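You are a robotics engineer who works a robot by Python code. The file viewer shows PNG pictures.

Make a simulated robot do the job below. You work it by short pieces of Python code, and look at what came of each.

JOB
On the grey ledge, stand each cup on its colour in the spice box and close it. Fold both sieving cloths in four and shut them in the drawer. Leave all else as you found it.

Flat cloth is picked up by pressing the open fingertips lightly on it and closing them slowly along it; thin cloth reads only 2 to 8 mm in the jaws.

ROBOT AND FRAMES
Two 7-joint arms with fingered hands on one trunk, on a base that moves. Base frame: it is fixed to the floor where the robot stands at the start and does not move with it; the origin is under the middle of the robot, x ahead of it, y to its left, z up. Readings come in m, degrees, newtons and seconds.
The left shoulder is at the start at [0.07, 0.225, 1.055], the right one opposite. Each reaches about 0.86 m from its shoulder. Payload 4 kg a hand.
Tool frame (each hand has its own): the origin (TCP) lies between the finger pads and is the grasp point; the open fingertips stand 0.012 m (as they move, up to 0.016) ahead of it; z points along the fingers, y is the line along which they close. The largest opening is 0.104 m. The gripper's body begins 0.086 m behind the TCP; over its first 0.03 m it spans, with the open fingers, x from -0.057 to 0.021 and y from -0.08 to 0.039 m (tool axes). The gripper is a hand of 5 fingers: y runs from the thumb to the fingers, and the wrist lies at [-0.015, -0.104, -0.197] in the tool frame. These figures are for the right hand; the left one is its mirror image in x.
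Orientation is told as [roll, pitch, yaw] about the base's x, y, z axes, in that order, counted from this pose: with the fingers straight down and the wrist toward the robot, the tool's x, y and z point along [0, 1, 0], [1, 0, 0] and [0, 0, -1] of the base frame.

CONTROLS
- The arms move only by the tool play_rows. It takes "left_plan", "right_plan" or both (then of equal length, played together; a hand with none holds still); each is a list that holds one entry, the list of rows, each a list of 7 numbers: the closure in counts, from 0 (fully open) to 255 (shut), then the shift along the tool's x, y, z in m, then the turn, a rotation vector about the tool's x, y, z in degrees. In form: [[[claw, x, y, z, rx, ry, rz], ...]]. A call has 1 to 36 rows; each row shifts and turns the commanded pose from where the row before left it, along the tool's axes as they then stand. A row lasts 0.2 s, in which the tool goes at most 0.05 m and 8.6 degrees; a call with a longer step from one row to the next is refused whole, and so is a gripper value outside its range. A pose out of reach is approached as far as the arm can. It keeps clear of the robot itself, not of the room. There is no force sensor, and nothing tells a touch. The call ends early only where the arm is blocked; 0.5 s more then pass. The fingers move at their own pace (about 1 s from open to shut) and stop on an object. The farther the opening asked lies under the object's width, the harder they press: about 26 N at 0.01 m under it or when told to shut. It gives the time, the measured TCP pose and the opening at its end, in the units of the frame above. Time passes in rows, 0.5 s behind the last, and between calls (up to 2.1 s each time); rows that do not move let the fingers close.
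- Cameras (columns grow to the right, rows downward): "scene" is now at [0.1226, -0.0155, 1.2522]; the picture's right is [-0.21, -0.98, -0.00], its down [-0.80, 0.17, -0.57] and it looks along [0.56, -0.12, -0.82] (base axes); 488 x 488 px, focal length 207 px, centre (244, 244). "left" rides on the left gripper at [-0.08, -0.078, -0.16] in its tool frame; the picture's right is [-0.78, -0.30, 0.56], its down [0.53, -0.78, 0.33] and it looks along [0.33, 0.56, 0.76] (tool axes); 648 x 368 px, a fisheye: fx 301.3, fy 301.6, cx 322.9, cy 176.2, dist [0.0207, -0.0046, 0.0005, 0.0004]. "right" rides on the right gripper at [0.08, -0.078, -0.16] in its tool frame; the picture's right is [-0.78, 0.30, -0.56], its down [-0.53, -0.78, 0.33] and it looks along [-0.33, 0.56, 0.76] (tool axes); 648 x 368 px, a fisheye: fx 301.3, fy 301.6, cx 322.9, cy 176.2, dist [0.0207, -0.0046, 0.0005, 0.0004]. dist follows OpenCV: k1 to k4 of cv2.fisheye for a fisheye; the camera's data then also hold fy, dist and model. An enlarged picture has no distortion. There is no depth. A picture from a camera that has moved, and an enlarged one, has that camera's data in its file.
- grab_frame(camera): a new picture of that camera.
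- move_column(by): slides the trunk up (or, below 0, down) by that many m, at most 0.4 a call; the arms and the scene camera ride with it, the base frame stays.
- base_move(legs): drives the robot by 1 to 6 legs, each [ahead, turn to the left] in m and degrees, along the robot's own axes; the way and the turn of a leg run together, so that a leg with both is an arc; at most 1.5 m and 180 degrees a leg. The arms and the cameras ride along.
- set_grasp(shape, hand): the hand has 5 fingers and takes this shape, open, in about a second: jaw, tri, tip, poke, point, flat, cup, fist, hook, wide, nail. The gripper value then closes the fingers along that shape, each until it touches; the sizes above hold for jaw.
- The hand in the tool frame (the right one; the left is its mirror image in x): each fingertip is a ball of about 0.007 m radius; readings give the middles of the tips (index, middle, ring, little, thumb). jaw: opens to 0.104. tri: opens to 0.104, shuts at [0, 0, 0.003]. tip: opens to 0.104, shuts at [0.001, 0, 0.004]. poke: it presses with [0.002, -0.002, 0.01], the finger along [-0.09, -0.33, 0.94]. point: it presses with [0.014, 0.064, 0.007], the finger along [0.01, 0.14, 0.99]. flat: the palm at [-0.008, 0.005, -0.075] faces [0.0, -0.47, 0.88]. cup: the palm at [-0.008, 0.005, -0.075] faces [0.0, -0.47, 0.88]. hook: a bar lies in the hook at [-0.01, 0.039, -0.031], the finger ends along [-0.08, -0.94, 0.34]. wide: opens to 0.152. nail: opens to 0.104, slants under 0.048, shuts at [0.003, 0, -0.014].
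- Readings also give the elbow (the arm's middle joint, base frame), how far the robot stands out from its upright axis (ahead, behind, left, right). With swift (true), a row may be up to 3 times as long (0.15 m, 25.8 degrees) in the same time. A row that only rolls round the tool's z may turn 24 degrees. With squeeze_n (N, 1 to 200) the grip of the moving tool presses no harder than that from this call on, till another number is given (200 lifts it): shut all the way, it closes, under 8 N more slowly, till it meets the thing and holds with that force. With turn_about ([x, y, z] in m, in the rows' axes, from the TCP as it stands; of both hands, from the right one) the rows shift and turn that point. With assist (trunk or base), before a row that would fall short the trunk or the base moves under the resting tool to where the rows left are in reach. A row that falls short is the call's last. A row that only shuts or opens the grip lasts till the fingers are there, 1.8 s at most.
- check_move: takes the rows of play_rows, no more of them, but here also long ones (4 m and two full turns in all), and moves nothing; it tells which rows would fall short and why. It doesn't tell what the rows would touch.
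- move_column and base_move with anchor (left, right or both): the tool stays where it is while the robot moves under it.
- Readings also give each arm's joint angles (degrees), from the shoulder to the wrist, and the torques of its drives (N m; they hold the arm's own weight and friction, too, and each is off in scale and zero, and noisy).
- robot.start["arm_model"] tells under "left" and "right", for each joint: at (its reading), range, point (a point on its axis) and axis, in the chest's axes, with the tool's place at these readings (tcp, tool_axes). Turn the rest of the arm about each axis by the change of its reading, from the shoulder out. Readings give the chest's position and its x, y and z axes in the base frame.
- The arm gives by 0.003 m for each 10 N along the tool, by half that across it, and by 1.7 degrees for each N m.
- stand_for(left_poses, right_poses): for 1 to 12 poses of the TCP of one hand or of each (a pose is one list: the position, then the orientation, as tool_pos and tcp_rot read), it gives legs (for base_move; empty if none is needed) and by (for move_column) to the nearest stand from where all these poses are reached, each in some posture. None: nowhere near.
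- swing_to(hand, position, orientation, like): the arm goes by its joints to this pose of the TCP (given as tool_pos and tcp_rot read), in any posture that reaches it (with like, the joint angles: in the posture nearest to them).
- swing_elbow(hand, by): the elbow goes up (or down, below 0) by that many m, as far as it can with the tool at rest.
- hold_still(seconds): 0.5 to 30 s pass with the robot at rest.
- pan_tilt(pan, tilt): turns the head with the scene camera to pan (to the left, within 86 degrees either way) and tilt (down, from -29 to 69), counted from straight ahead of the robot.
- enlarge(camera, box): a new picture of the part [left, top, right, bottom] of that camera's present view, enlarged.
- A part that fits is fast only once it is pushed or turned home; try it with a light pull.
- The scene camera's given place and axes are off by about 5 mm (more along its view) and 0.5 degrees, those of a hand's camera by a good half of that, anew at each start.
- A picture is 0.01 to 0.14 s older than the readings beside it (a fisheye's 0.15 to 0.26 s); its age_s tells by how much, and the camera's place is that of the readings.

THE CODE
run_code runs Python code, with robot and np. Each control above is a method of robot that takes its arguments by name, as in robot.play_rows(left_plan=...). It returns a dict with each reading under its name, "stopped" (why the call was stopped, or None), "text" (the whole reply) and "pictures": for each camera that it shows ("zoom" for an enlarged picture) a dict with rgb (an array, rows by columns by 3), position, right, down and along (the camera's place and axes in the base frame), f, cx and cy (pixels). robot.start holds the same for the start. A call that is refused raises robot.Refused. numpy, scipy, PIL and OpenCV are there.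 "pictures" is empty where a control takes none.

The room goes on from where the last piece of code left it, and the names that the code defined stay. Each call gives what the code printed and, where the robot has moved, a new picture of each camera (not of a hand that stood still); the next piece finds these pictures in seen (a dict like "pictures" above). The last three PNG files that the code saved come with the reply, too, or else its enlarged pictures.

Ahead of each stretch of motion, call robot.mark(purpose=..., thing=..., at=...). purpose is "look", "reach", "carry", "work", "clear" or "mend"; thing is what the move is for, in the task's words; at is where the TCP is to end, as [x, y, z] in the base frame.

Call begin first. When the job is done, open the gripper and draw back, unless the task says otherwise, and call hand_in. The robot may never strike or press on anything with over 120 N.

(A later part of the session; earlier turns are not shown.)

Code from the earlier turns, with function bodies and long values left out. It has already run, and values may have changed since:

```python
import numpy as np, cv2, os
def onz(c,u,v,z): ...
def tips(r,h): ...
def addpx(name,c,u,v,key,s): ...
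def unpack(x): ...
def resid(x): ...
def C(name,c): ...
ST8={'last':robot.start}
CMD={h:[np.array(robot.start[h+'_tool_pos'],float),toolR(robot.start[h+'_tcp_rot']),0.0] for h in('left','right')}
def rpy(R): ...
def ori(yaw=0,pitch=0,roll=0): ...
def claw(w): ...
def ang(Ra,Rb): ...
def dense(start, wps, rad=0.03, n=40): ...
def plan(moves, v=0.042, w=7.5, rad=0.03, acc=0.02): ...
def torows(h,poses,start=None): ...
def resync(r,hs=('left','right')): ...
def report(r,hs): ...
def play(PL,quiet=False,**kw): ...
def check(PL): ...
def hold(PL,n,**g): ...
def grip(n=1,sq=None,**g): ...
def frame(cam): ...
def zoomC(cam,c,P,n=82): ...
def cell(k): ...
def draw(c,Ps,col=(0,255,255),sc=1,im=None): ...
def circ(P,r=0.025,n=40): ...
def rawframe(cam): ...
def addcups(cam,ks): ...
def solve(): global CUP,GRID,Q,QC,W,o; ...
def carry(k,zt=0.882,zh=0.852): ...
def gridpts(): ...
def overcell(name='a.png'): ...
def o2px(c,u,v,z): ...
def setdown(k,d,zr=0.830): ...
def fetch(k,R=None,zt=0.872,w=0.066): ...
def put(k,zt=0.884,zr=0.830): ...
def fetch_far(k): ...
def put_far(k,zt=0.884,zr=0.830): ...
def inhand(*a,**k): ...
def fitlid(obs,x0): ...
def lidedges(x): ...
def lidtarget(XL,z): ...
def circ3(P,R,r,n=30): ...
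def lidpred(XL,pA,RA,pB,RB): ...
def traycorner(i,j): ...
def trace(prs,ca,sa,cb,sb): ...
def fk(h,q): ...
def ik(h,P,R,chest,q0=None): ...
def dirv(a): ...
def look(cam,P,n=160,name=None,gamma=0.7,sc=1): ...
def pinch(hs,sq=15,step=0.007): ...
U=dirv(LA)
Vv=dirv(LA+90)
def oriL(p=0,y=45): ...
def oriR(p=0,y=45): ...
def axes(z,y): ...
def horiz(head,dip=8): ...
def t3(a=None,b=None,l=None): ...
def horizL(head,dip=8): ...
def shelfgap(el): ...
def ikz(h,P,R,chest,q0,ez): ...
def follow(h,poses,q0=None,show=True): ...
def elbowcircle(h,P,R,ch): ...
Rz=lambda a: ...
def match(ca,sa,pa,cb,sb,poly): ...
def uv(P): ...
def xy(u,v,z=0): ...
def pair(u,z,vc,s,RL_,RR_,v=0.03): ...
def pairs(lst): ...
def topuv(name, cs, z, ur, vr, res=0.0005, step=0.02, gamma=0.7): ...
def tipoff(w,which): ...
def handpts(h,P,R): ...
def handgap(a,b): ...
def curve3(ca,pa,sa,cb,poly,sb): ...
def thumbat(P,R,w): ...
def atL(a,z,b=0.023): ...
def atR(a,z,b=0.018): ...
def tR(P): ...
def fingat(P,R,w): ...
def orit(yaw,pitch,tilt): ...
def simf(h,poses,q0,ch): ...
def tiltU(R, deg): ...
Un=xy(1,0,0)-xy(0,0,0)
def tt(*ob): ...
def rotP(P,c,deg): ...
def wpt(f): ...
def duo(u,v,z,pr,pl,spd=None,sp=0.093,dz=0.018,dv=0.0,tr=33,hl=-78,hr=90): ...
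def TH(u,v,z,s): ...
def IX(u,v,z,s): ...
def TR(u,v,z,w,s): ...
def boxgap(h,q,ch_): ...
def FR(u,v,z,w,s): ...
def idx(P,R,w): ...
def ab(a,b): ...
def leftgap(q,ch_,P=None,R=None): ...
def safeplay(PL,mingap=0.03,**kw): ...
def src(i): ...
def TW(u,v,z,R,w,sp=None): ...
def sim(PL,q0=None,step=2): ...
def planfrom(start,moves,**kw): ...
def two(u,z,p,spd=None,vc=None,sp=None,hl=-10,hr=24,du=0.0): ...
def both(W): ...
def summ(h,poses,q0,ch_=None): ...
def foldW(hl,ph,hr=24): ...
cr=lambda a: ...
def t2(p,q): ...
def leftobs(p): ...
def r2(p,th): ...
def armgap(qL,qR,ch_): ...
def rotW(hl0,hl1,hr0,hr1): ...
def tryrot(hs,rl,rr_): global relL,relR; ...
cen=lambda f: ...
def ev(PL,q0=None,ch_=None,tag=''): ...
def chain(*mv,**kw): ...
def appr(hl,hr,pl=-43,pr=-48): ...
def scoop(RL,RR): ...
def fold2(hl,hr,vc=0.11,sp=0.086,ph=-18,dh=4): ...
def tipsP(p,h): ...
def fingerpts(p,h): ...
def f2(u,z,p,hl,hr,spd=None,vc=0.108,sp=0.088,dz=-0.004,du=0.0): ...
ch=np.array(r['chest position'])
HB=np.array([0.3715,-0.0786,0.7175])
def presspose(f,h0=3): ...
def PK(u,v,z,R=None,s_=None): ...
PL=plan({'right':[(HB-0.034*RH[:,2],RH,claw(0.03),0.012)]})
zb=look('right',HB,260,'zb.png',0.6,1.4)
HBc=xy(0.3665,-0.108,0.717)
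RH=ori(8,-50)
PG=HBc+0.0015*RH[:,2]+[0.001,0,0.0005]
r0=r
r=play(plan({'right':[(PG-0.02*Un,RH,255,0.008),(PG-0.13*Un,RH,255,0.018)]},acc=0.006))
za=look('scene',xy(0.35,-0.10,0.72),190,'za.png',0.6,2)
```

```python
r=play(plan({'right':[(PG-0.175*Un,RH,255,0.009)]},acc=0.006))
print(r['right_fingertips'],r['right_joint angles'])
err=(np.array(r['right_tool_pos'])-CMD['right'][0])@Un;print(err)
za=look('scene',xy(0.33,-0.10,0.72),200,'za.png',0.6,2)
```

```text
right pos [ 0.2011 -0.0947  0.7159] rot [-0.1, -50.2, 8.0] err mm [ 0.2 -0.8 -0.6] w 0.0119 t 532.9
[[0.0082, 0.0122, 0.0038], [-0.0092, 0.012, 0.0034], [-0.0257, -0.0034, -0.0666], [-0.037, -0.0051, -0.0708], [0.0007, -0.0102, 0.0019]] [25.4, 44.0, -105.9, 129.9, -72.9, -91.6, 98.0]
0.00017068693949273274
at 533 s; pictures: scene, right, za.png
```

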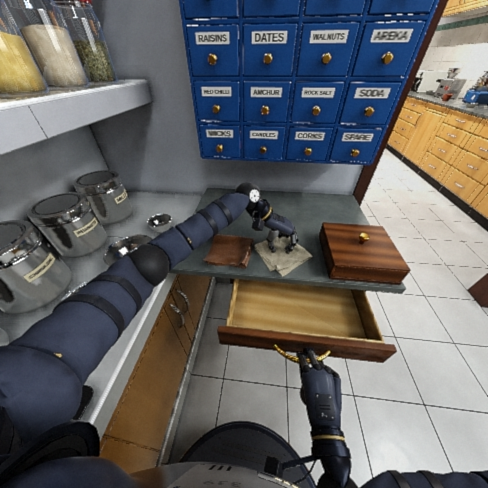

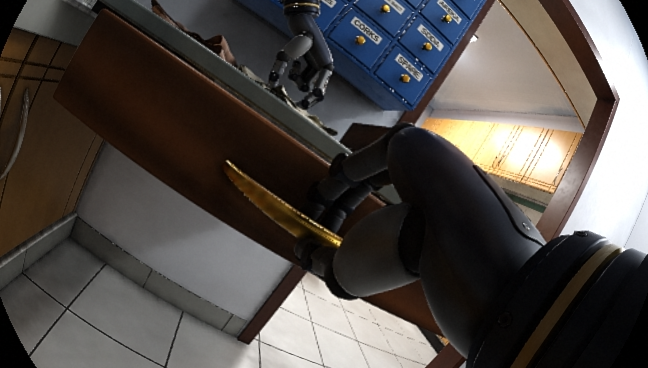

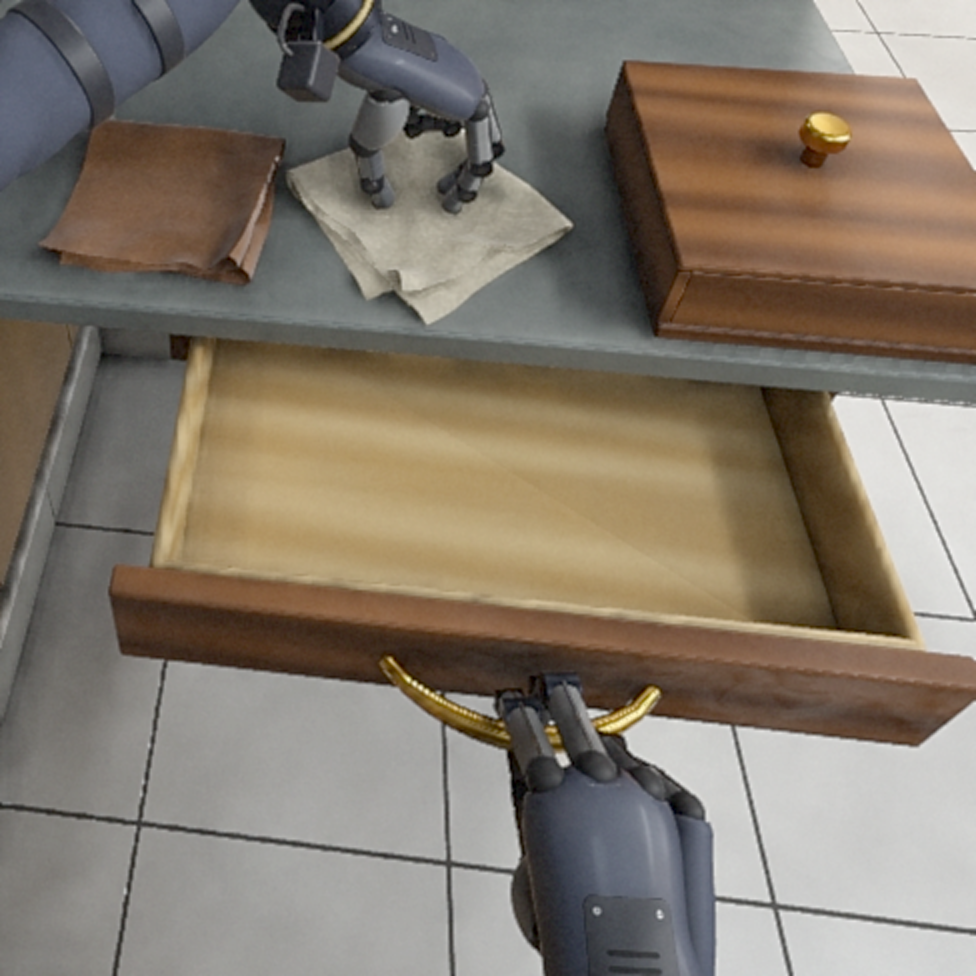

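```python
PL=plan({'right':[(PG-0.21*Un,RH,255,0.007)]},acc=0.006)
print(robot.check_move(right_plan=[torows('right',PL['right'])])['text'][:60])
r=play(PL)
print(r['right_fingertips'],r['right_joint angles'])
err=(np.array(r['right_tool_pos'])-CMD['right'][0])@Un;print(err)
za=look('scene',xy(0.30,-0.10,0.72),210,'za.png',0.6,2)
zl=look('left',xy(0.27,-0.16,0.70),260,'zl.png',0.6,1.4)
```

```text
every row is in reach
right fingertips at the last pose, as 
  right pos [ 0.1666 -0.0972  0.716 ] rot [0.0, -50.2, 7.9] err mm [ 0.6 -0.8 -0.5] w 0.0119 t 534.5
[[0.0082, 0.0122, 0.0038], [-0.0092, 0.012, 0.0034], [-0.0257, -0.0034, -0.0666], [-0.037, -0.0051, -0.0708], [0.0007, -0.0102, 0.0019]] [21.0, 44.2, -108.3, 130.9, -78.8, -94.2, 96.7]
0.0005802363175434543
at 534 s; pictures: scene, right, za.png, zl.png
```

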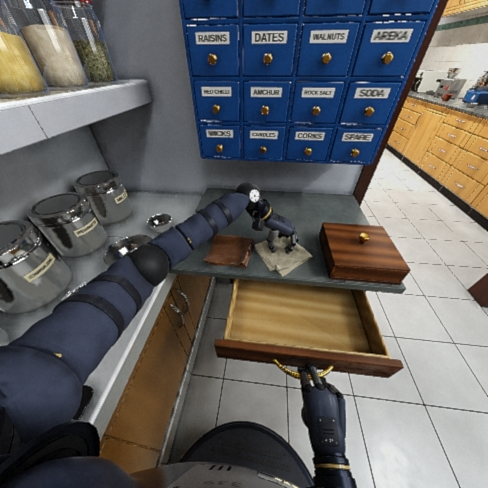

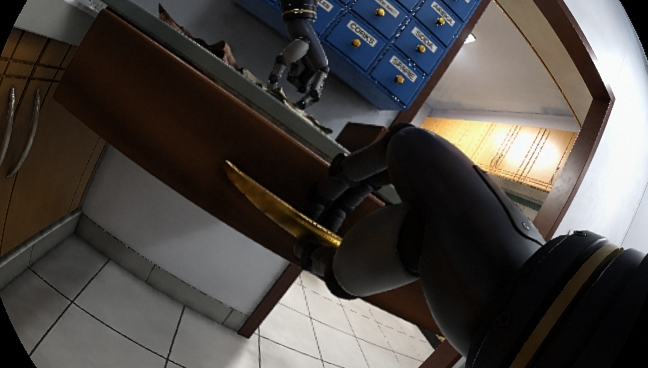

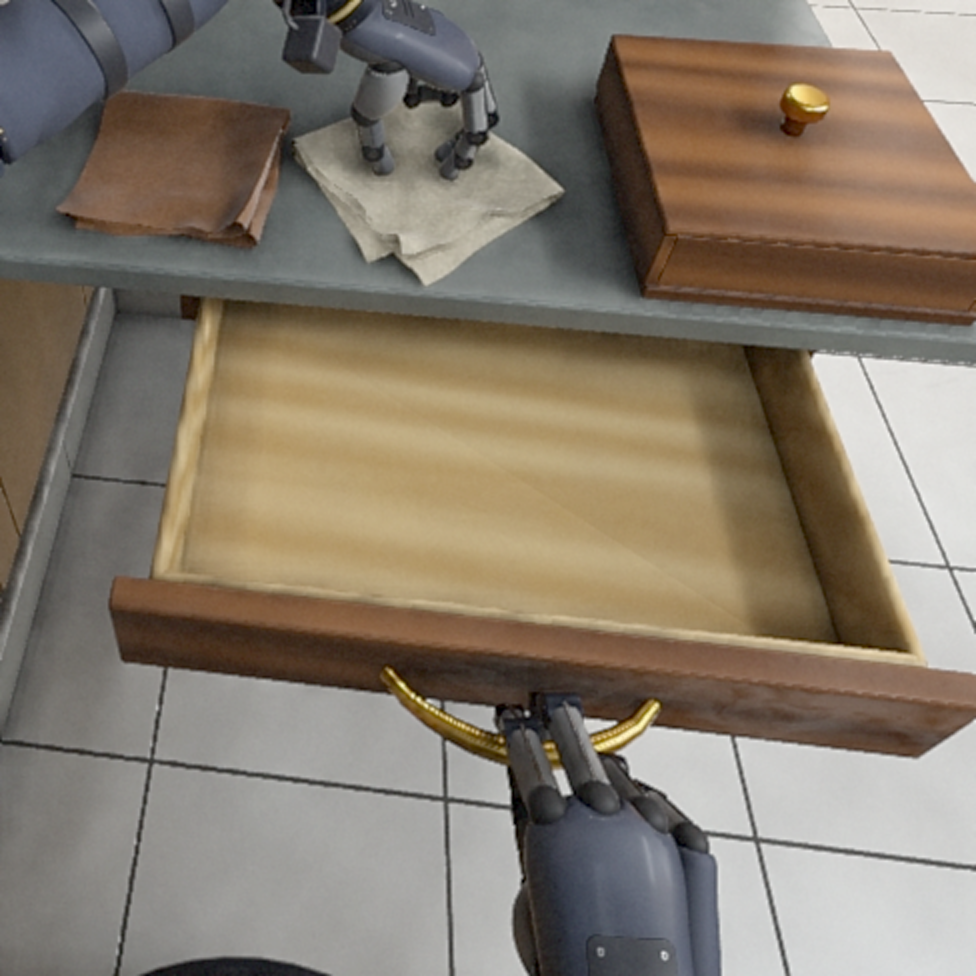

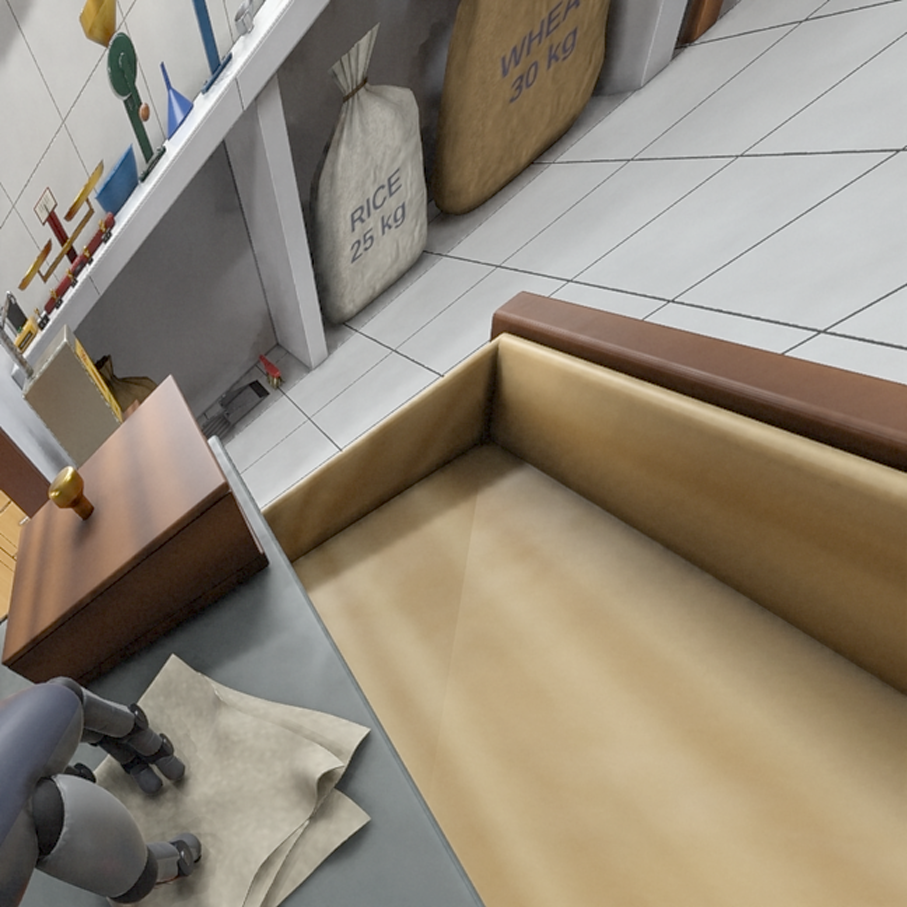

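```python
print('inner top corner R');X=tt((za,(909,654),2),(zl,(499,341),1.4))
print('floor/right wall');curve3(zl,[(300,557),(330,538),(360,519)],1.4,za,[(745,348),(790,490),(838,642)],2)
print('right wall top inner');curve3(zl,[(275,503),(350,449),(430,391)],1.4,za,[(800,352),(850,490),(909,654)],2)
for zz_ in (0.675,0.68,0.685): print(zz_,np.round(uv(onz(zl,488/1.4,443/1.4,zz_)),4),np.round(uv(onz(za,838/2,642/2,zz_)),4),np.round(uv(onz(za,183/2,572/2,zz_)),4))
print('left wall top',[np.round(uv(onz(za,p[0]/2,p[1]/2,X[2])),4).tolist() for p in [(152,575),(163,574),(200,300),(209,300)]])
print('front panel top',[np.round(uv(onz(za,p[0]/2,p[1]/2,0.758)),4).tolist() for p in [(116,578),(108,607)]])
print('beige',[np.round(uv(onz(za,p[0]/2,p[1]/2,0.79)),4).tolist() for p in [(294,145),(368,263),(425,286),(402,254),(564,191)]])
print('brown',[np.round(uv(onz(za,p[0]/2,p[1]/2,0.79)),4).tolist() for p in [(77,231),(256,246),(290,118),(110,98)]])
```

```text
inner top corner R
[ 0.2161 -0.3005] 0.7514 [0.0, 0.0]
floor/right wall
(300, 557) [ 0.3714 -0.3039] 0.6834 0.0
(330, 538) [ 0.3414 -0.3035] 0.6837 0.0001
(360, 519) [ 0.3134 -0.3034] 0.6836 0.0
right wall top inner
(275, 503) [ 0.3755 -0.3031] 0.75 0.0001
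(350, 449) [ 0.3124 -0.3024] 0.7501 0.0
(430, 391) [ 0.2567 -0.3013] 0.7509 0.0
0.675 [ 0.21   -0.3081] [ 0.2511 -0.3074] [0.2473 0.0807]
0.68 [ 0.2136 -0.3022] [ 0.249  -0.3048] [0.2451 0.0801]
0.685 [ 0.2171 -0.2964] [ 0.2468 -0.3021] [0.243  0.0795]
left wall top [[0.211, 0.0881], [0.2122, 0.0823], [0.398, 0.0906], [0.3987, 0.0845]]
front panel top [[0.2045, 0.1058], [0.1894, 0.1067]]
beige [[0.5193, 0.0371], [0.4107, -0.02], [0.3956, -0.0567], [0.421, -0.0422], [0.4932, -0.1561]]
brown [[0.4164, 0.1763], [0.4169, 0.0544], [0.5496, 0.0426], [0.5574, 0.1852]]
at 534 s; pictures: none, as the robot has not moved
```

```python
za=look('scene',xy(0.48,0.01,0.79),120)
topuv('b.png',[za],0.791,(0.37,0.61),(-0.19,0.21),0.0004);
```

```text
at 534 s; pictures: b.png
```

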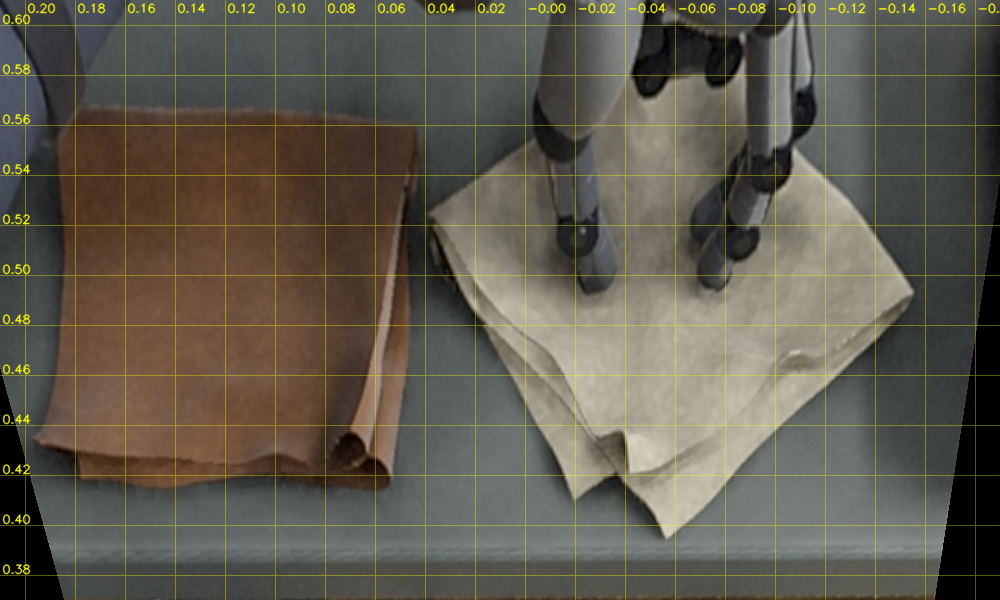

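```python
def drawergap(h,q,ch_,P=None):
    p,S,pts=fk(h,q);pts=pts+ch_;A,ra=handpts(h,p+ch_,S);t=np.linspace(0,1,12)[:,None]
    s_=1 if h=='right' else -1
    X=np.vstack([A[3:],[p+ch_+S@np.array([0,-0.048,-0.055])],pts[3]+(pts[5]-pts[3])*t]);ra=ra.copy();ra[9]=0.028;R_=np.r_[ra[3:],0.017,0.058-0.014*t[:,0]]
    Y=np.c_[X[:,:2]@U[:2],X[:,:2]@Vv[:2],X[:,2]];g=9
    for lo,hi in (((0.187,-0.325,0.675),(0.216,0.107,0.758)),((0.2,-0.31,0.675),(0.4,-0.301,0.751)),((0.2,0.082,0.675),(0.4,0.091,0.751)),((0.2,-0.31,0.67),(0.4,0.09,0.683)),((0.393,-0.42,0.76),(0.98,0.308,0.7855)),((0.403,-0.39,0.78),(0.60,-0.194,0.848))):
        d=np.linalg.norm(np.maximum(np.maximum(np.array(lo)-Y,Y-np.array(hi)),0),axis=1)-R_;g=min(g,d.min())
    return g
def ev2(PL,q0=None,tag=''):
    q=ev(PL,q0,tag=tag)
    for h in PL:
        Q=summ(h,PL[h],ST8['last'][h+'_joint angles'] if q0 is None else q0[h])[1];print('      ',h,'drawer gap',np.round([drawergap(h,x,ch) for x in Q],3).tolist())
    return q
Ph=CMD['right'][0].copy();Pl=CMD['left'][0].copy();l0=uv(Pl);print(l0,Pl[2])
RS=ori(20,-47)
wr=[(Ph,RH,claw(0.03),0.004),(Ph-0.016*RH[:,2],RH,claw(0.03),0.01),(Ph-0.016*RH[:,2]+[0,0,0.06],ori(12,-49),claw(0.03),0.025),(xy(0.21,-0.09,0.825),ori(17,-47),claw(0.04),0.03),(xy(0.315,-0.072,0.815),RS,claw(0.05),0.03)]
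PRr=[(Ph,RH,claw(0.02)),(Ph,RH,claw(0.03)),(Ph,RH,claw(0.03))];PRr+=planfrom({'right':PRr[-1]},{'right':wr[1:]},rad=0.025)['right']
wl=[(xy(*(l0+f*(np.array([0.464,-0.047])-l0)+np.sin(np.pi*f)*np.array([0.004,-0.012])),0.7966),ori(-76+55*f,-0.8),None) for f in (0.25,0.5,0.75,1)]
PLl=[(Pl+[0,0,-0.0012],ori(-76,-0.8),CMD['left'][2])];PLl+=planfrom({'left':PLl[-1]},{'left':wl},rad=0.01,w=5)['left']
N=max(len(PLl),len(PRr));print(len(PLl),len(PRr));PL={'left':PLl+[PLl[-1]]*(N-len(PLl)),'right':PRr+[PRr[-1]]*(N-len(PRr))}
ev2(PL)
print(robot.check_move(**{h+'_plan':[torows(h,PL[h])] for h in PL})['text'][:400])
```

```text
[ 0.5018 -0.0519] 0.7978
14 14
 14 armgap 0.039
      left {'lim': 33, 'j6': [-78, -65], 'ez': [0.91, 0.95], 'err': 0, 'qend': [63, 16, -64, 90, 38, -78, 42], 'shelf': 0.251, 'gap': 0.09}
      right {'lim': 0, 'j6': [-95, -61], 'ez': [0.81, 0.83], 'err': 14, 'qend': [25, 43, -67, 136, -36, -61, 73], 'gap': 0.252}
       left drawer gap [0.048, 0.048, 0.048, 0.048, 0.048, 0.048, 0.048, 0.048, 0.048, 0.048, 0.048, 0.048, 0.048, 0.048]
       right drawer gap [0.043, 0.043, 0.043, 0.052, 0.061, 0.073, 0.083, 0.077, 0.058, 0.043, 0.042, 0.046, 0.046, 0.048]
right hand would fall short: row 8, 9, 10 (row 8: joint 4 at its end (1 is at the shoulder); short by 0.028 m and 2.0 degrees; another posture of the arm reaches the last pose; with assist the robot looks for a place from which the rows are in reach)
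left fingertips at the last pose, as now bent (base frame): [[0.484, -0.028, 0.793], [0.49, -0.012, 0.793], [0.468, 0.014, 0.851], [0.471, 0.025, 0.8
at 534 s; pictures: scene
```

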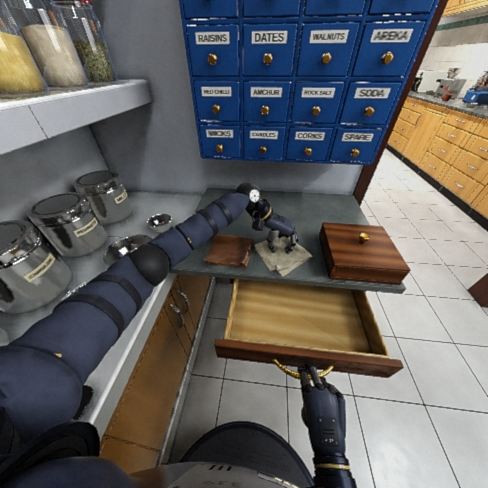

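```python
wr=[(Ph-0.015*RH[:,2],RH,claw(0.03),0.01),(Ph-0.015*RH[:,2]+[0.003,0,0.062],ori(9,-58),claw(0.026),0.025),(xy(0.215,-0.09,0.805),ori(12,-56),claw(0.034),0.03),(xy(0.322,-0.072,0.812),RS,claw(0.05),0.03)]
PRr=[(Ph,RH,claw(0.02)),(Ph,RH,claw(0.03)),(Ph,RH,claw(0.03))];PRr+=planfrom({'right':PRr[-1]},{'right':wr},rad=0.02)['right']
N=max(len(PLl),len(PRr));PL={'left':PLl+[PLl[-1]]*(N-len(PLl)),'right':PRr+[PRr[-1]]*(N-len(PRr))}
ev2(PL)
print('thumb',[(round(float(uv(P+R@tipoff(0.104*(1-c/255),'thumb'))[0]),3),round(float((P+R@tipoff(0.104*(1-c/255),'thumb'))[2]),3)) for P,R,c in PRr])
robot.mark(purpose='work',thing='beige sieving cloth',at=list(map(float,PLl[-1][0])))
r=safeplay(PL,squeeze_n=7)
for h in ('left','right'): print(h,r[h+'_joint angles'],r[h+'_elbow'],[(np.round(uv(t),3).tolist(),round(float(t[2]),4)) for t in tips(r,h)[[0,1,4]]])
za=look('scene',xy(0.44,-0.03,0.79),120,'za.png',0.7,2)
zl=look('left',xy(0.43,-0.06,0.79),340,'zl.png',0.7,1.3)
```

```text
14 armgap 0.036
      left {'lim': 33, 'j6': [-78, -65], 'ez': [0.91, 0.95], 'err': 0, 'qend': [63, 16, -64, 90, 38, -78, 42], 'shelf': 0.251, 'gap': 0.09}
      right {'lim': 3, 'j6': [-95, -70], 'ez': [0.82, 0.89], 'err': 0, 'qend': [49, 46, -91, 135, -36, -70, 89], 'gap': 0.245}
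       left drawer gap [0.048, 0.048, 0.048, 0.048, 0.048, 0.048, 0.048, 0.048, 0.048, 0.048, 0.048, 0.048, 0.048, 0.048]
       right drawer gap [0.043, 0.043, 0.043, 0.052, 0.061, 0.074, 0.083, 0.073, 0.052, 0.034, 0.028, 0.033, 0.041, 0.047]
thumb [(0.15, 0.702), (0.147, 0.698), (0.147, 0.698), (0.14, 0.704), (0.136, 0.714), (0.138, 0.737), (0.143, 0.761), (0.163, 0.774), (0.188, 0.78), (0.214, 0.784), (0.24, 0.784), (0.266, 0.785), (0.291, 0.786), (0.303, 0.787)]
left arm gap to counter things 0.090
right arm gap to box/ledge 0.245
elbow gap predicted 0.251, worst posture 0.182, end elbow [0.22 0.3  0.91] [ 63.  16. -64.  90.  38. -78.  42.]
  left pos [ 0.4671 -0.0127  0.7986] rot [-0.2, -1.1, -21.2] err mm [0.9 1.  2. ] w 0.0314 t 537.6
  right pos [ 0.3252 -0.0495  0.8121] rot [-0.2, -47.0, 20.1] err mm [-1.1 -0.7  0.1] w 0.0485 t 537.6
  left elbow [0.224, 0.305, 0.924] gap 0.247
left [64.8, 17.0, -66.0, 89.6, 39.5, -76.1, 42.8] [0.224, 0.305, 0.924] [([0.481, -0.064], 0.7955), ([0.489, -0.047], 0.7955), ([0.444, -0.036], 0.7954)]
right [49.2, 45.8, -92.2, 135.0, -36.5, -70.5, 89.5] [0.116, -0.447, 0.893] [([0.342, -0.057], 0.8332), ([0.347, -0.074], 0.8325), ([0.302, -0.078], 0.787)]
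at 538 s; pictures: scene, right, left, za.png, zl.png
```

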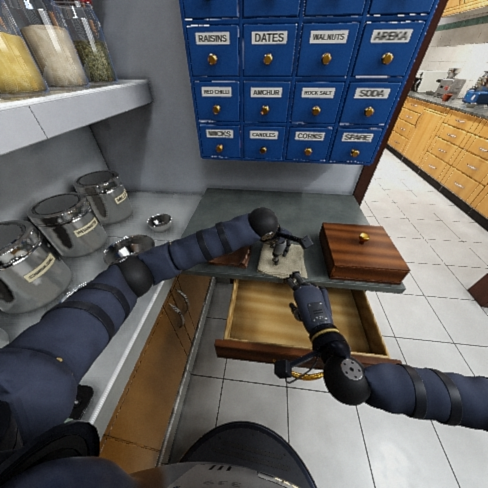

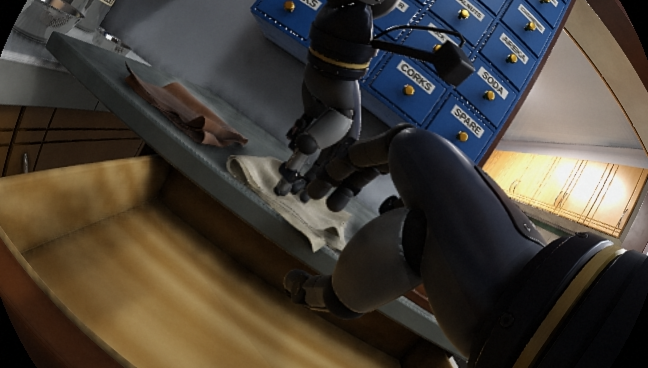

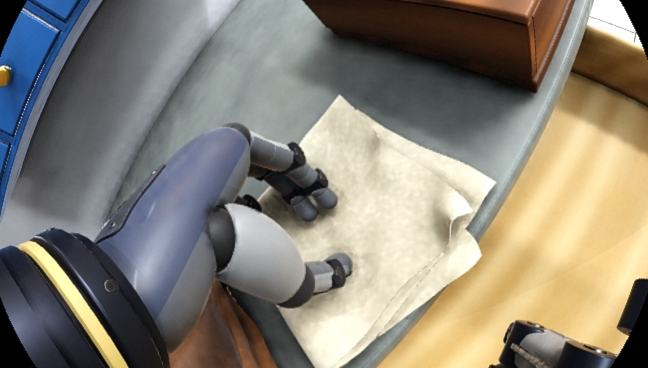

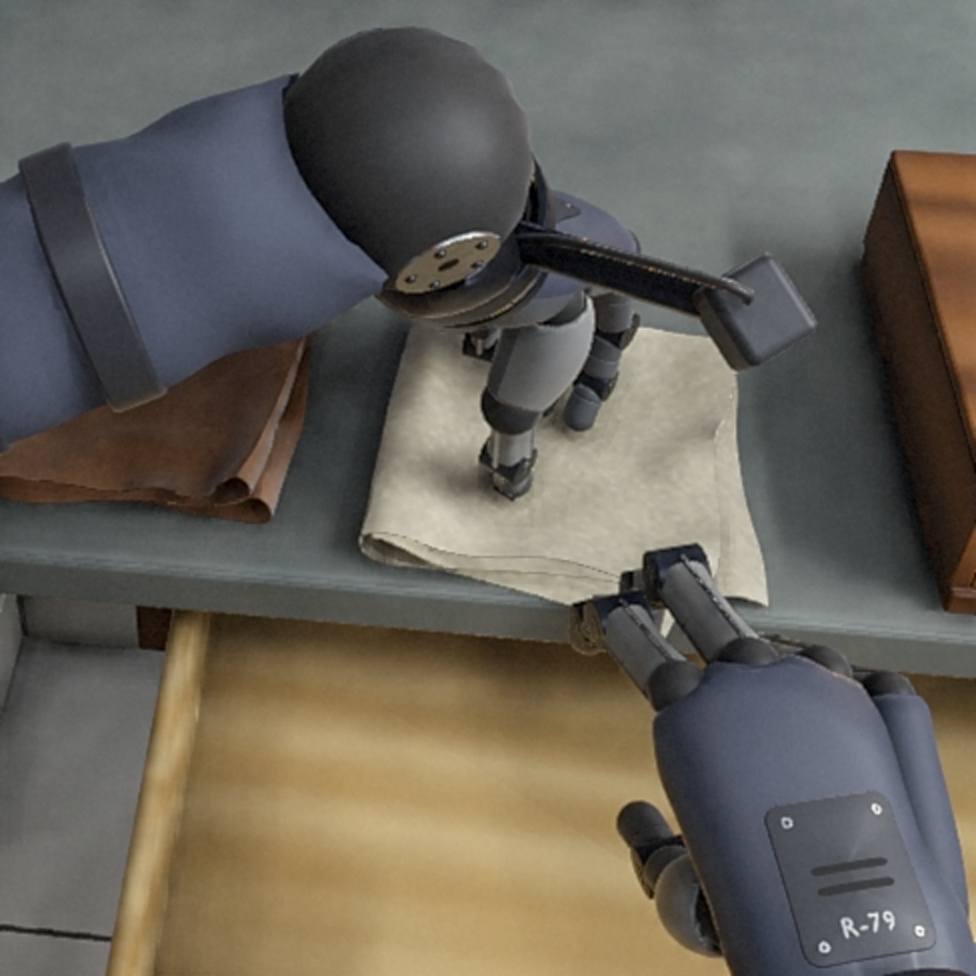

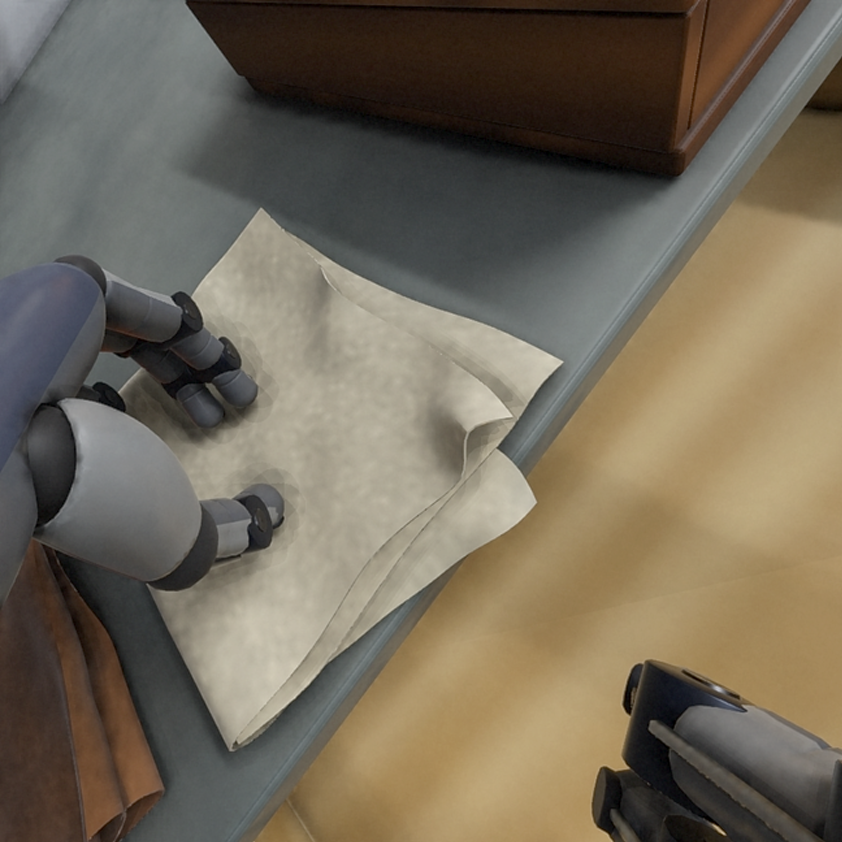

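```python
topuv('b.png',[zl],0.790,(0.36,0.57),(-0.17,0.05),0.00025);
for p in [(235,750),(375,552),(430,508),(465,470),(400,605),(470,552),(537,502),(563,362),(262,208)]: print(p,np.round(uv(onz(zl,p[0]/1.3,p[1]/1.3,0.79)),4))
```

```text
(235, 750) [0.4031 0.0234]
(375, 552) [ 0.4054 -0.0524]
(430, 508) [ 0.4006 -0.0734]
(465, 470) [ 0.3992 -0.0886]
(400, 605) [ 0.3913 -0.0461]
(470, 552) [ 0.3855 -0.0708]
(537, 502) [ 0.3802 -0.0926]
(563, 362) [ 0.3959 -0.1297]
(262, 208) [ 0.536  -0.1339]
at 538 s; pictures: b.png
```

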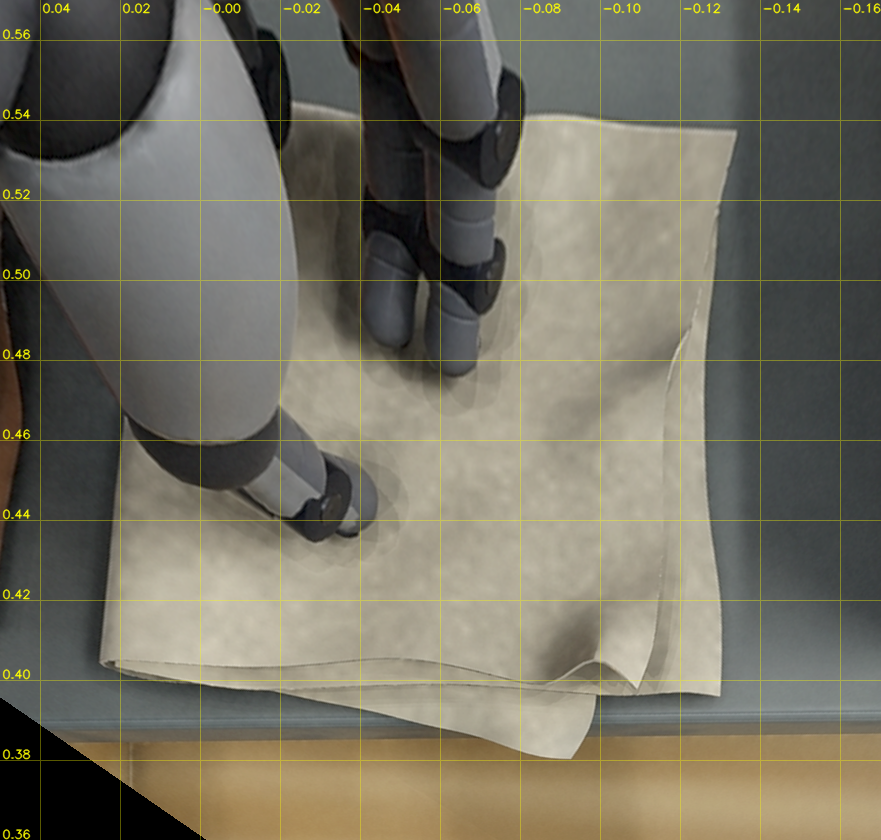

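```python
Pl=CMD['left'][0].copy();RS=ori(20,-48);RLp=ori(-72,-0.8)
mv={'left':[(Pl+[0.002,0,0.014],ori(-24,-0.8),None,None),(xy(0.505,-0.05,0.816),ori(-66,-0.8),None,None),(xy(0.515,-0.052,0.808),RLp,None,0.012),(xy(0.515,-0.052,0.7972),RLp,None,0.007)],
    'right':[TW(0.32,-0.07,0.775,RS,0.058),TW(0.345,-0.06,0.762,RS,0.06),TW(0.368,-0.053,0.757,RS,0.06,0.012),TW(0.383,-0.049,0.757,RS,0.06,0.007)]}
PL=plan(mv,rad=0.008);q=ev2(PL)
P2=planfrom({h:PL[h][-1] for h in PL},{'left':[(xy(0.475,-0.052,0.7972),RLp,None,0.008)],'right':[PL['right'][-1]]});ev2(P2,q)
print(np.linalg.norm(fingerpts(P2['left'][-1],'left')[:,None]-fingerpts(P2['right'][-1],'right')[None],axis=2).min())
```

```text
13 armgap 0.042
      left {'lim': 32, 'j6': [-76, -66], 'ez': [0.93, 0.95], 'err': 0, 'qend': [70, 9, -58, 55, 79, -69, -37], 'shelf': 0.235, 'gap': 0.1}
      right {'lim': 13, 'j6': [-69, -62], 'ez': [0.88, 0.89], 'err': 0, 'qend': [52, 36, -90, 117, -34, -62, 94], 'gap': 0.158}
       left drawer gap [0.059, 0.063, 0.064, 0.065, 0.066, 0.067, 0.067, 0.066, 0.064, 0.061, 0.058, 0.054, 0.049]
       right drawer gap [0.045, 0.046, 0.047, 0.049, 0.048, 0.045, 0.042, 0.04, 0.037, 0.034, 0.033, 0.033, 0.03]
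 6 armgap 0.021
      left {'lim': 33, 'j6': [-69, -69], 'ez': [0.93, 0.95], 'err': 0, 'qend': [67, 15, -59, 69, 77, -69, -28], 'shelf': 0.25, 'gap': 0.111}
      right {'lim': 27, 'j6': [-62, -62], 'ez': [0.88, 0.88], 'err': 0, 'qend': [52, 36, -90, 117, -34, -62, 94], 'gap': 0.158}
       left drawer gap [0.049, 0.049, 0.049, 0.049, 0.049, 0.049]
       right drawer gap [0.03, 0.03, 0.03, 0.03, 0.03, 0.03]
0.06728639837827266
at 538 s; pictures: none, as the robot has not moved
```

```python
robot.mark(purpose='reach',thing='beige sieving cloth',at=list(map(float,xy(0.387,-0.047,0.795))))
r=safeplay(PL)
r=safeplay(plan({'left':[(xy(0.475,-0.052,0.7972),RLp,None,0.007)]}))
for h in ('left','right'): print(h,[(np.round(uv(t),3).tolist(),round(float(t[2]),4)) for t in tips(r,h)[[0,1,4]]])
zl=look('left',xy(0.39,-0.05,0.785),260,'zl.png',0.7,1.3)
zb=look('right',xy(0.38,-0.04,0.78),220,'zb.png',0.6,1.3)
```

```text
left arm gap to counter things 0.099
right arm gap to box/ledge 0.158
elbow gap predicted 0.235, worst posture 0.169, end elbow [0.24 0.26 0.95] [ 70.   9. -58.  55.  79. -69. -37.]
  left pos [ 0.5173 -0.0133  0.7986] rot [0.0, -0.8, -71.8] err mm [-0.1  1.7  1.4] w 0.0314 t 540.6
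  right pos [ 0.4057 -0.0139  0.7865] rot [-0.3, -47.9, 20.3] err mm [-1.1 -0.2  0.1] w 0.0591 t 540.6
  left elbow [0.243, 0.265, 0.953] gap 0.260
left arm gap to counter things 0.112
elbow gap predicted 0.248, worst posture 0.185, end elbow [0.23 0.29 0.94] [ 67.  15. -60.  69.  78. -69. -28.]
  left pos [ 0.4786 -0.0168  0.7989] rot [0.1, -0.8, -71.8] err mm [1.1 1.1 1.7] w 0.029 t 542.1
  left elbow [0.233, 0.295, 0.941] gap 0.243
left [([0.473, -0.075], 0.7956), ([0.49, -0.071], 0.7957), ([0.471, -0.028], 0.7959)]
right [([0.428, -0.026], 0.8107), ([0.432, -0.043], 0.811), ([0.382, -0.05], 0.7565)]
at 542 s; pictures: scene, right, left, zl.png, zb.png
```

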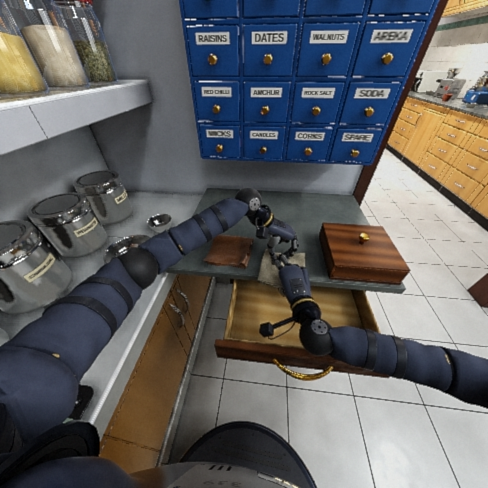

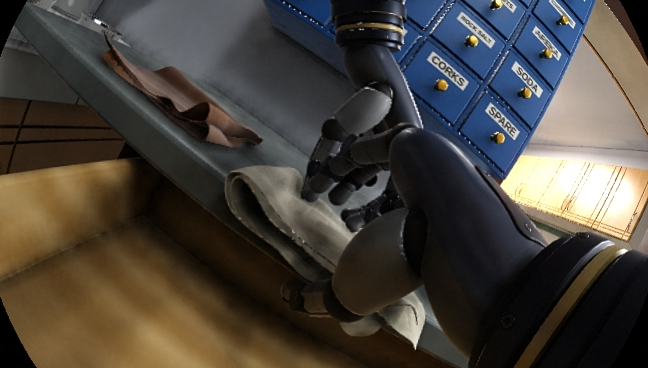

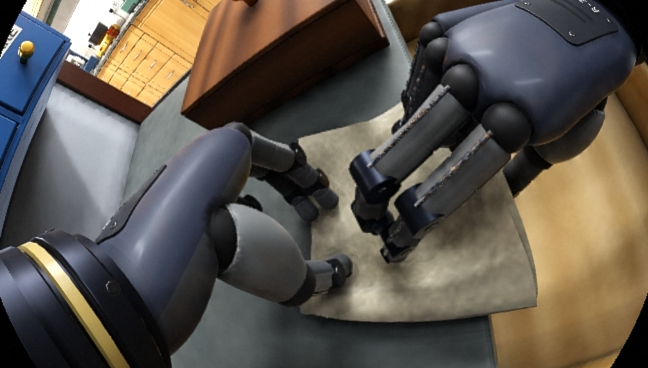

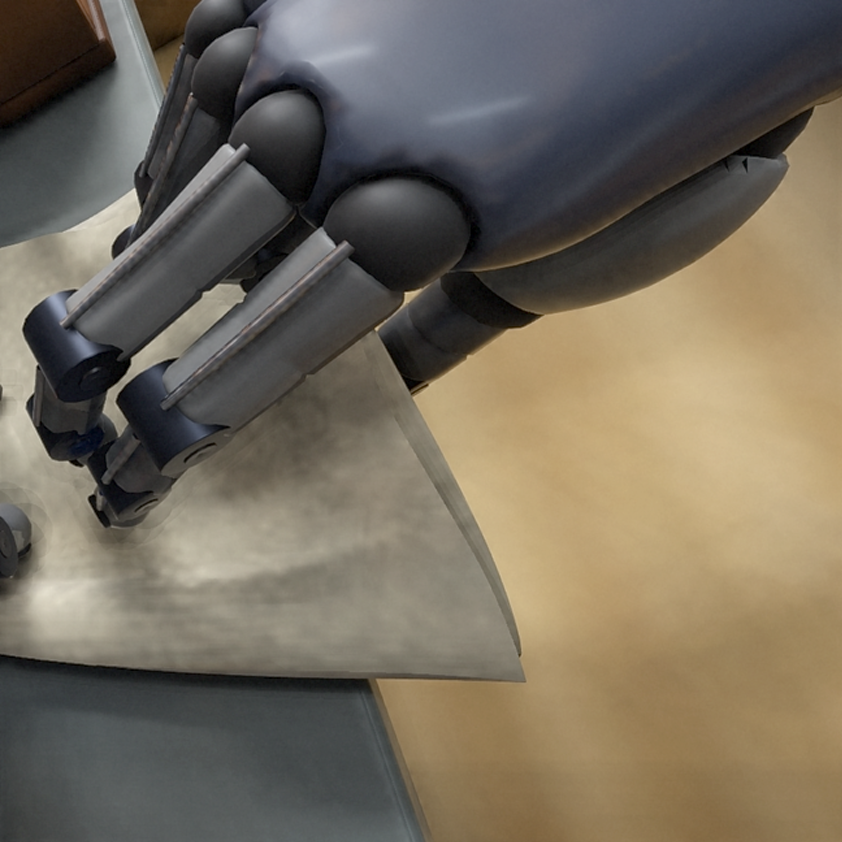

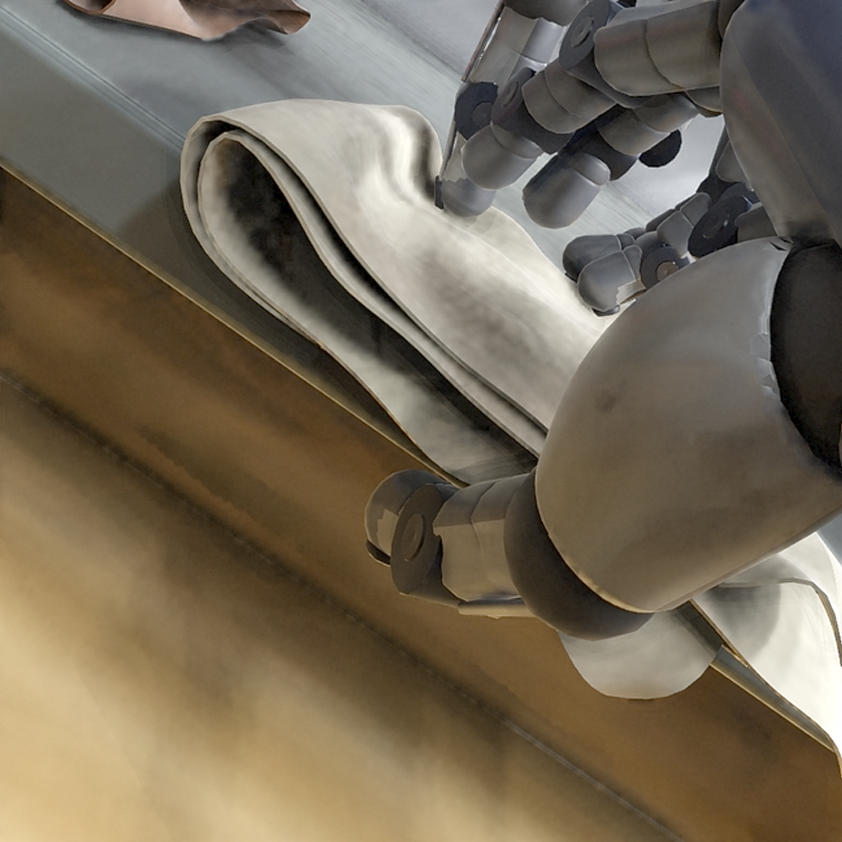

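```python
n=9
PL={'right':[TW(np.interp(k/n,[0,0.5,1],[0.383,0.380,0.383]),-0.049,0.757+0.033*k/n,RS,0.06*(1-k/n))[:3] for k in range(1,n+1)]};PL['right']+=[PL['right'][-1]]*2
print([round(float((P+R@tipoff(0.104*(1-c/255),'f'))[2]),3) for P,R,c in PL['right']])
r=play(PL,squeeze_n=8)
print(r['right_fingertips'],[(np.round(uv(t),3).tolist(),round(float(t[2]),4)) for t in tips(r,'right')[[0,1,4]]])
zl=look('left',xy(0.39,-0.05,0.795),220,'zl.png',0.7,1.3)
zb=look('right',xy(0.38,-0.04,0.795),200,'zb.png',0.6,1.3)
```

```text
[0.81, 0.809, 0.807, 0.806, 0.805, 0.803, 0.802, 0.801, 0.8, 0.8, 0.8]
  right pos [ 0.387  -0.0209  0.7975] rot [-0.3, -47.9, 20.3] err mm [-1.  -0.3  0.4] w 0.0 t 545.1
[[0.0103, 0.0044, 0.0051], [-0.009, 0.0038, 0.0061], [-0.0248, -0.0067, -0.055], [-0.0362, -0.0079, -0.0619], [0.0004, -0.0118, 0.0045]] [([0.388, -0.037], 0.7973), ([0.394, -0.055], 0.7963), ([0.38, -0.049], 0.7857)]
at 545 s; pictures: scene, right, zl.png, zb.png
```

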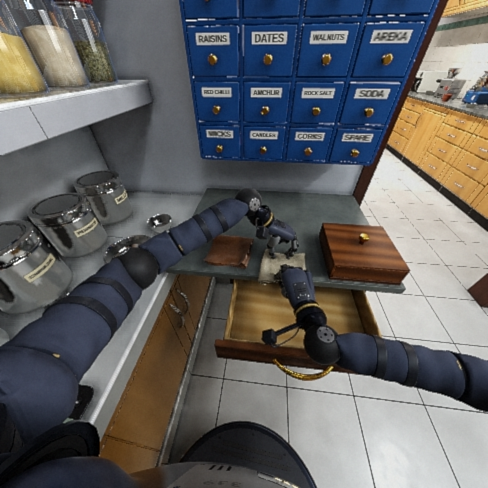

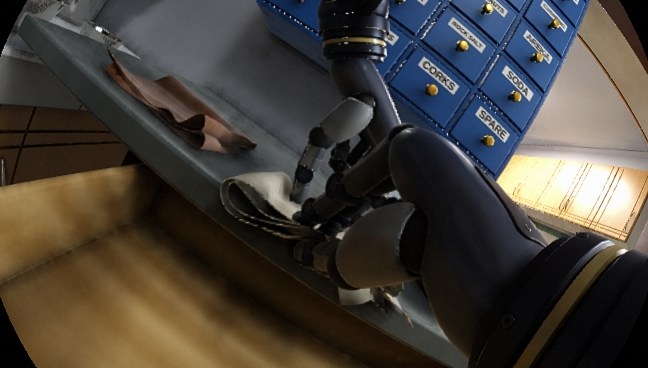

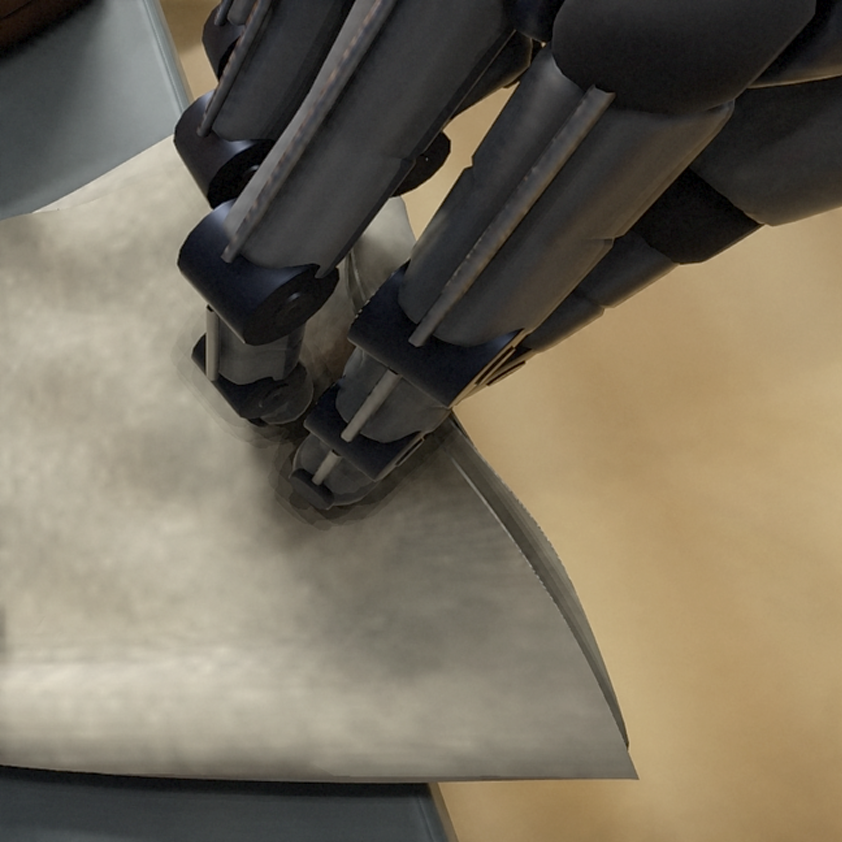

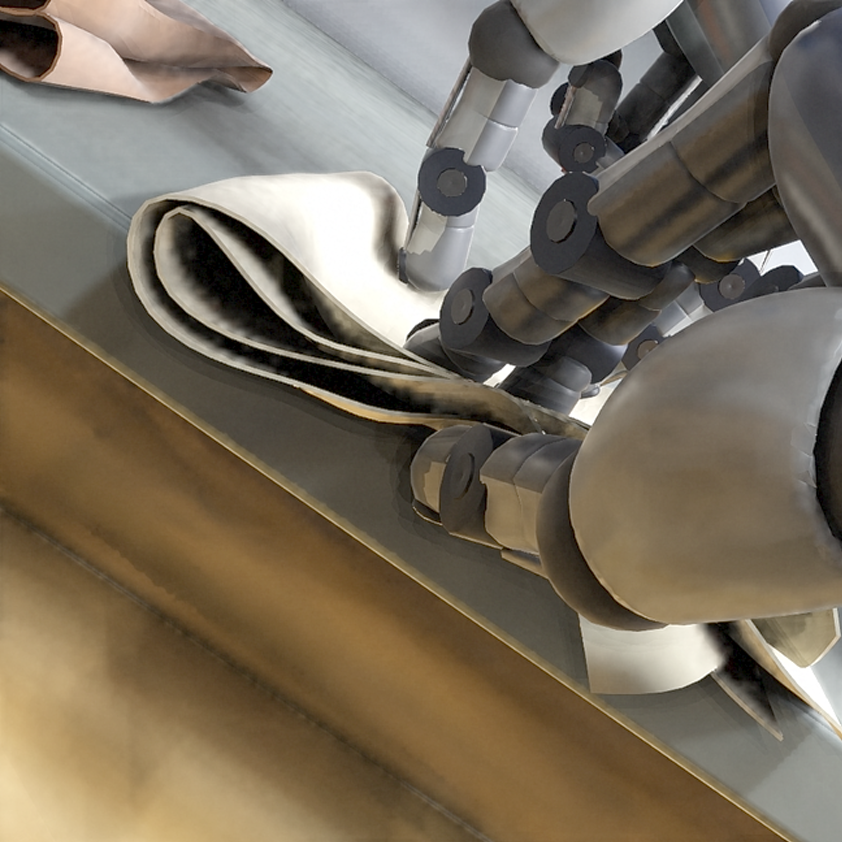

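```python
r=ST8['last'];Pl=CMD['left'][0].copy();Pr=CMD['right'][0].copy()
wl=[(Pl+[0.004,0.004,0.022],RLp,None,None),(xy(0.52,0.06,0.845),ori(-66,-0.8),None,None),(xy(0.518,0.115,0.83),ori(-62,-0.8),None,None)]
PLl=plan({'left':wl},rad=0.02,v=0.035)['left']
wr=[(xy(0.378,-0.048,0.86),ori(24,-40),255,0.02),(xy(0.348,-0.042,0.922),ori(42,-30),255,0.025),(xy(0.305,-0.015,0.915),ori(85,-26),255,0.025),(xy(0.298,0.015,0.865),ori(101,-24),255,0.02)]
PRr=[tuple(CMD['right'])]*2+plan({'right':wr},rad=0.03,w=6.5,v=0.03,acc=0.008)['right']
N=max(len(PLl),len(PRr));PL={'left':PLl+[PLl[-1]]*(N-len(PLl)),'right':PRr+[PRr[-1]]*(N-len(PRr))}
q=ev2(PL)
lay=[(xy(0.298,0.022,0.80),ori(101,-26),255,0.016),(xy(0.298,-0.005,0.752),ori(101,-30),255,0.014),(xy(0.298,-0.043,0.714),ori(101,-33),255,0.012),(xy(0.298,-0.085,0.722),ori(101,-31),255,0.012)]
P2=planfrom({'right':PL['right'][-1]},{'right':lay},rad=0.02);ev2(P2,q);
```

```text
23 armgap 0.045
      left {'lim': 38, 'j6': [-73, -69], 'ez': [0.95, 0.96], 'err': 0, 'qend': [68, 33, -55, 72, 84, -72, -33], 'shelf': 0.167, 'gap': 0.103}
      right {'lim': 11, 'j6': [-65, -16], 'ez': [0.89, 1.1], 'err': 0, 'qend': [78, 37, -84, 104, 126, -45, -54], 'gap': 0.131}
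       left drawer gap [0.065, 0.077, 0.085, 0.092, 0.093, 0.085, 0.082, 0.082, 0.082, 0.082, 0.082, 0.082, 0.082, 0.082, 0.082, 0.082, 0.082, 0.082, 0.082, 0.082, 0.082, 0.082, 0.082]
       right drawer gap [0.044, 0.044, 0.06, 0.076, 0.09, 0.104, 0.114, 0.126, 0.14, 0.15, 0.153, 0.156, 0.158, 0.161, 0.164, 0.162, 0.16, 0.158, 0.157, 0.149, 0.137, 0.128, 0.123]
 16 armgap 9.000
      right {'lim': 28, 'j6': [-54, -42], 'ez': [0.9, 0.99], 'err': 0, 'qend': [53, 46, -76, 91, 136, -54, -89], 'gap': 0.025}
       right drawer gap [0.11, 0.095, 0.081, 0.067, 0.053, 0.04, 0.029, 0.022, 0.018, 0.017, 0.017, 0.017, 0.017, 0.017, 0.017, 0.017]
at 545 s; pictures: none, as the robot has not moved
```

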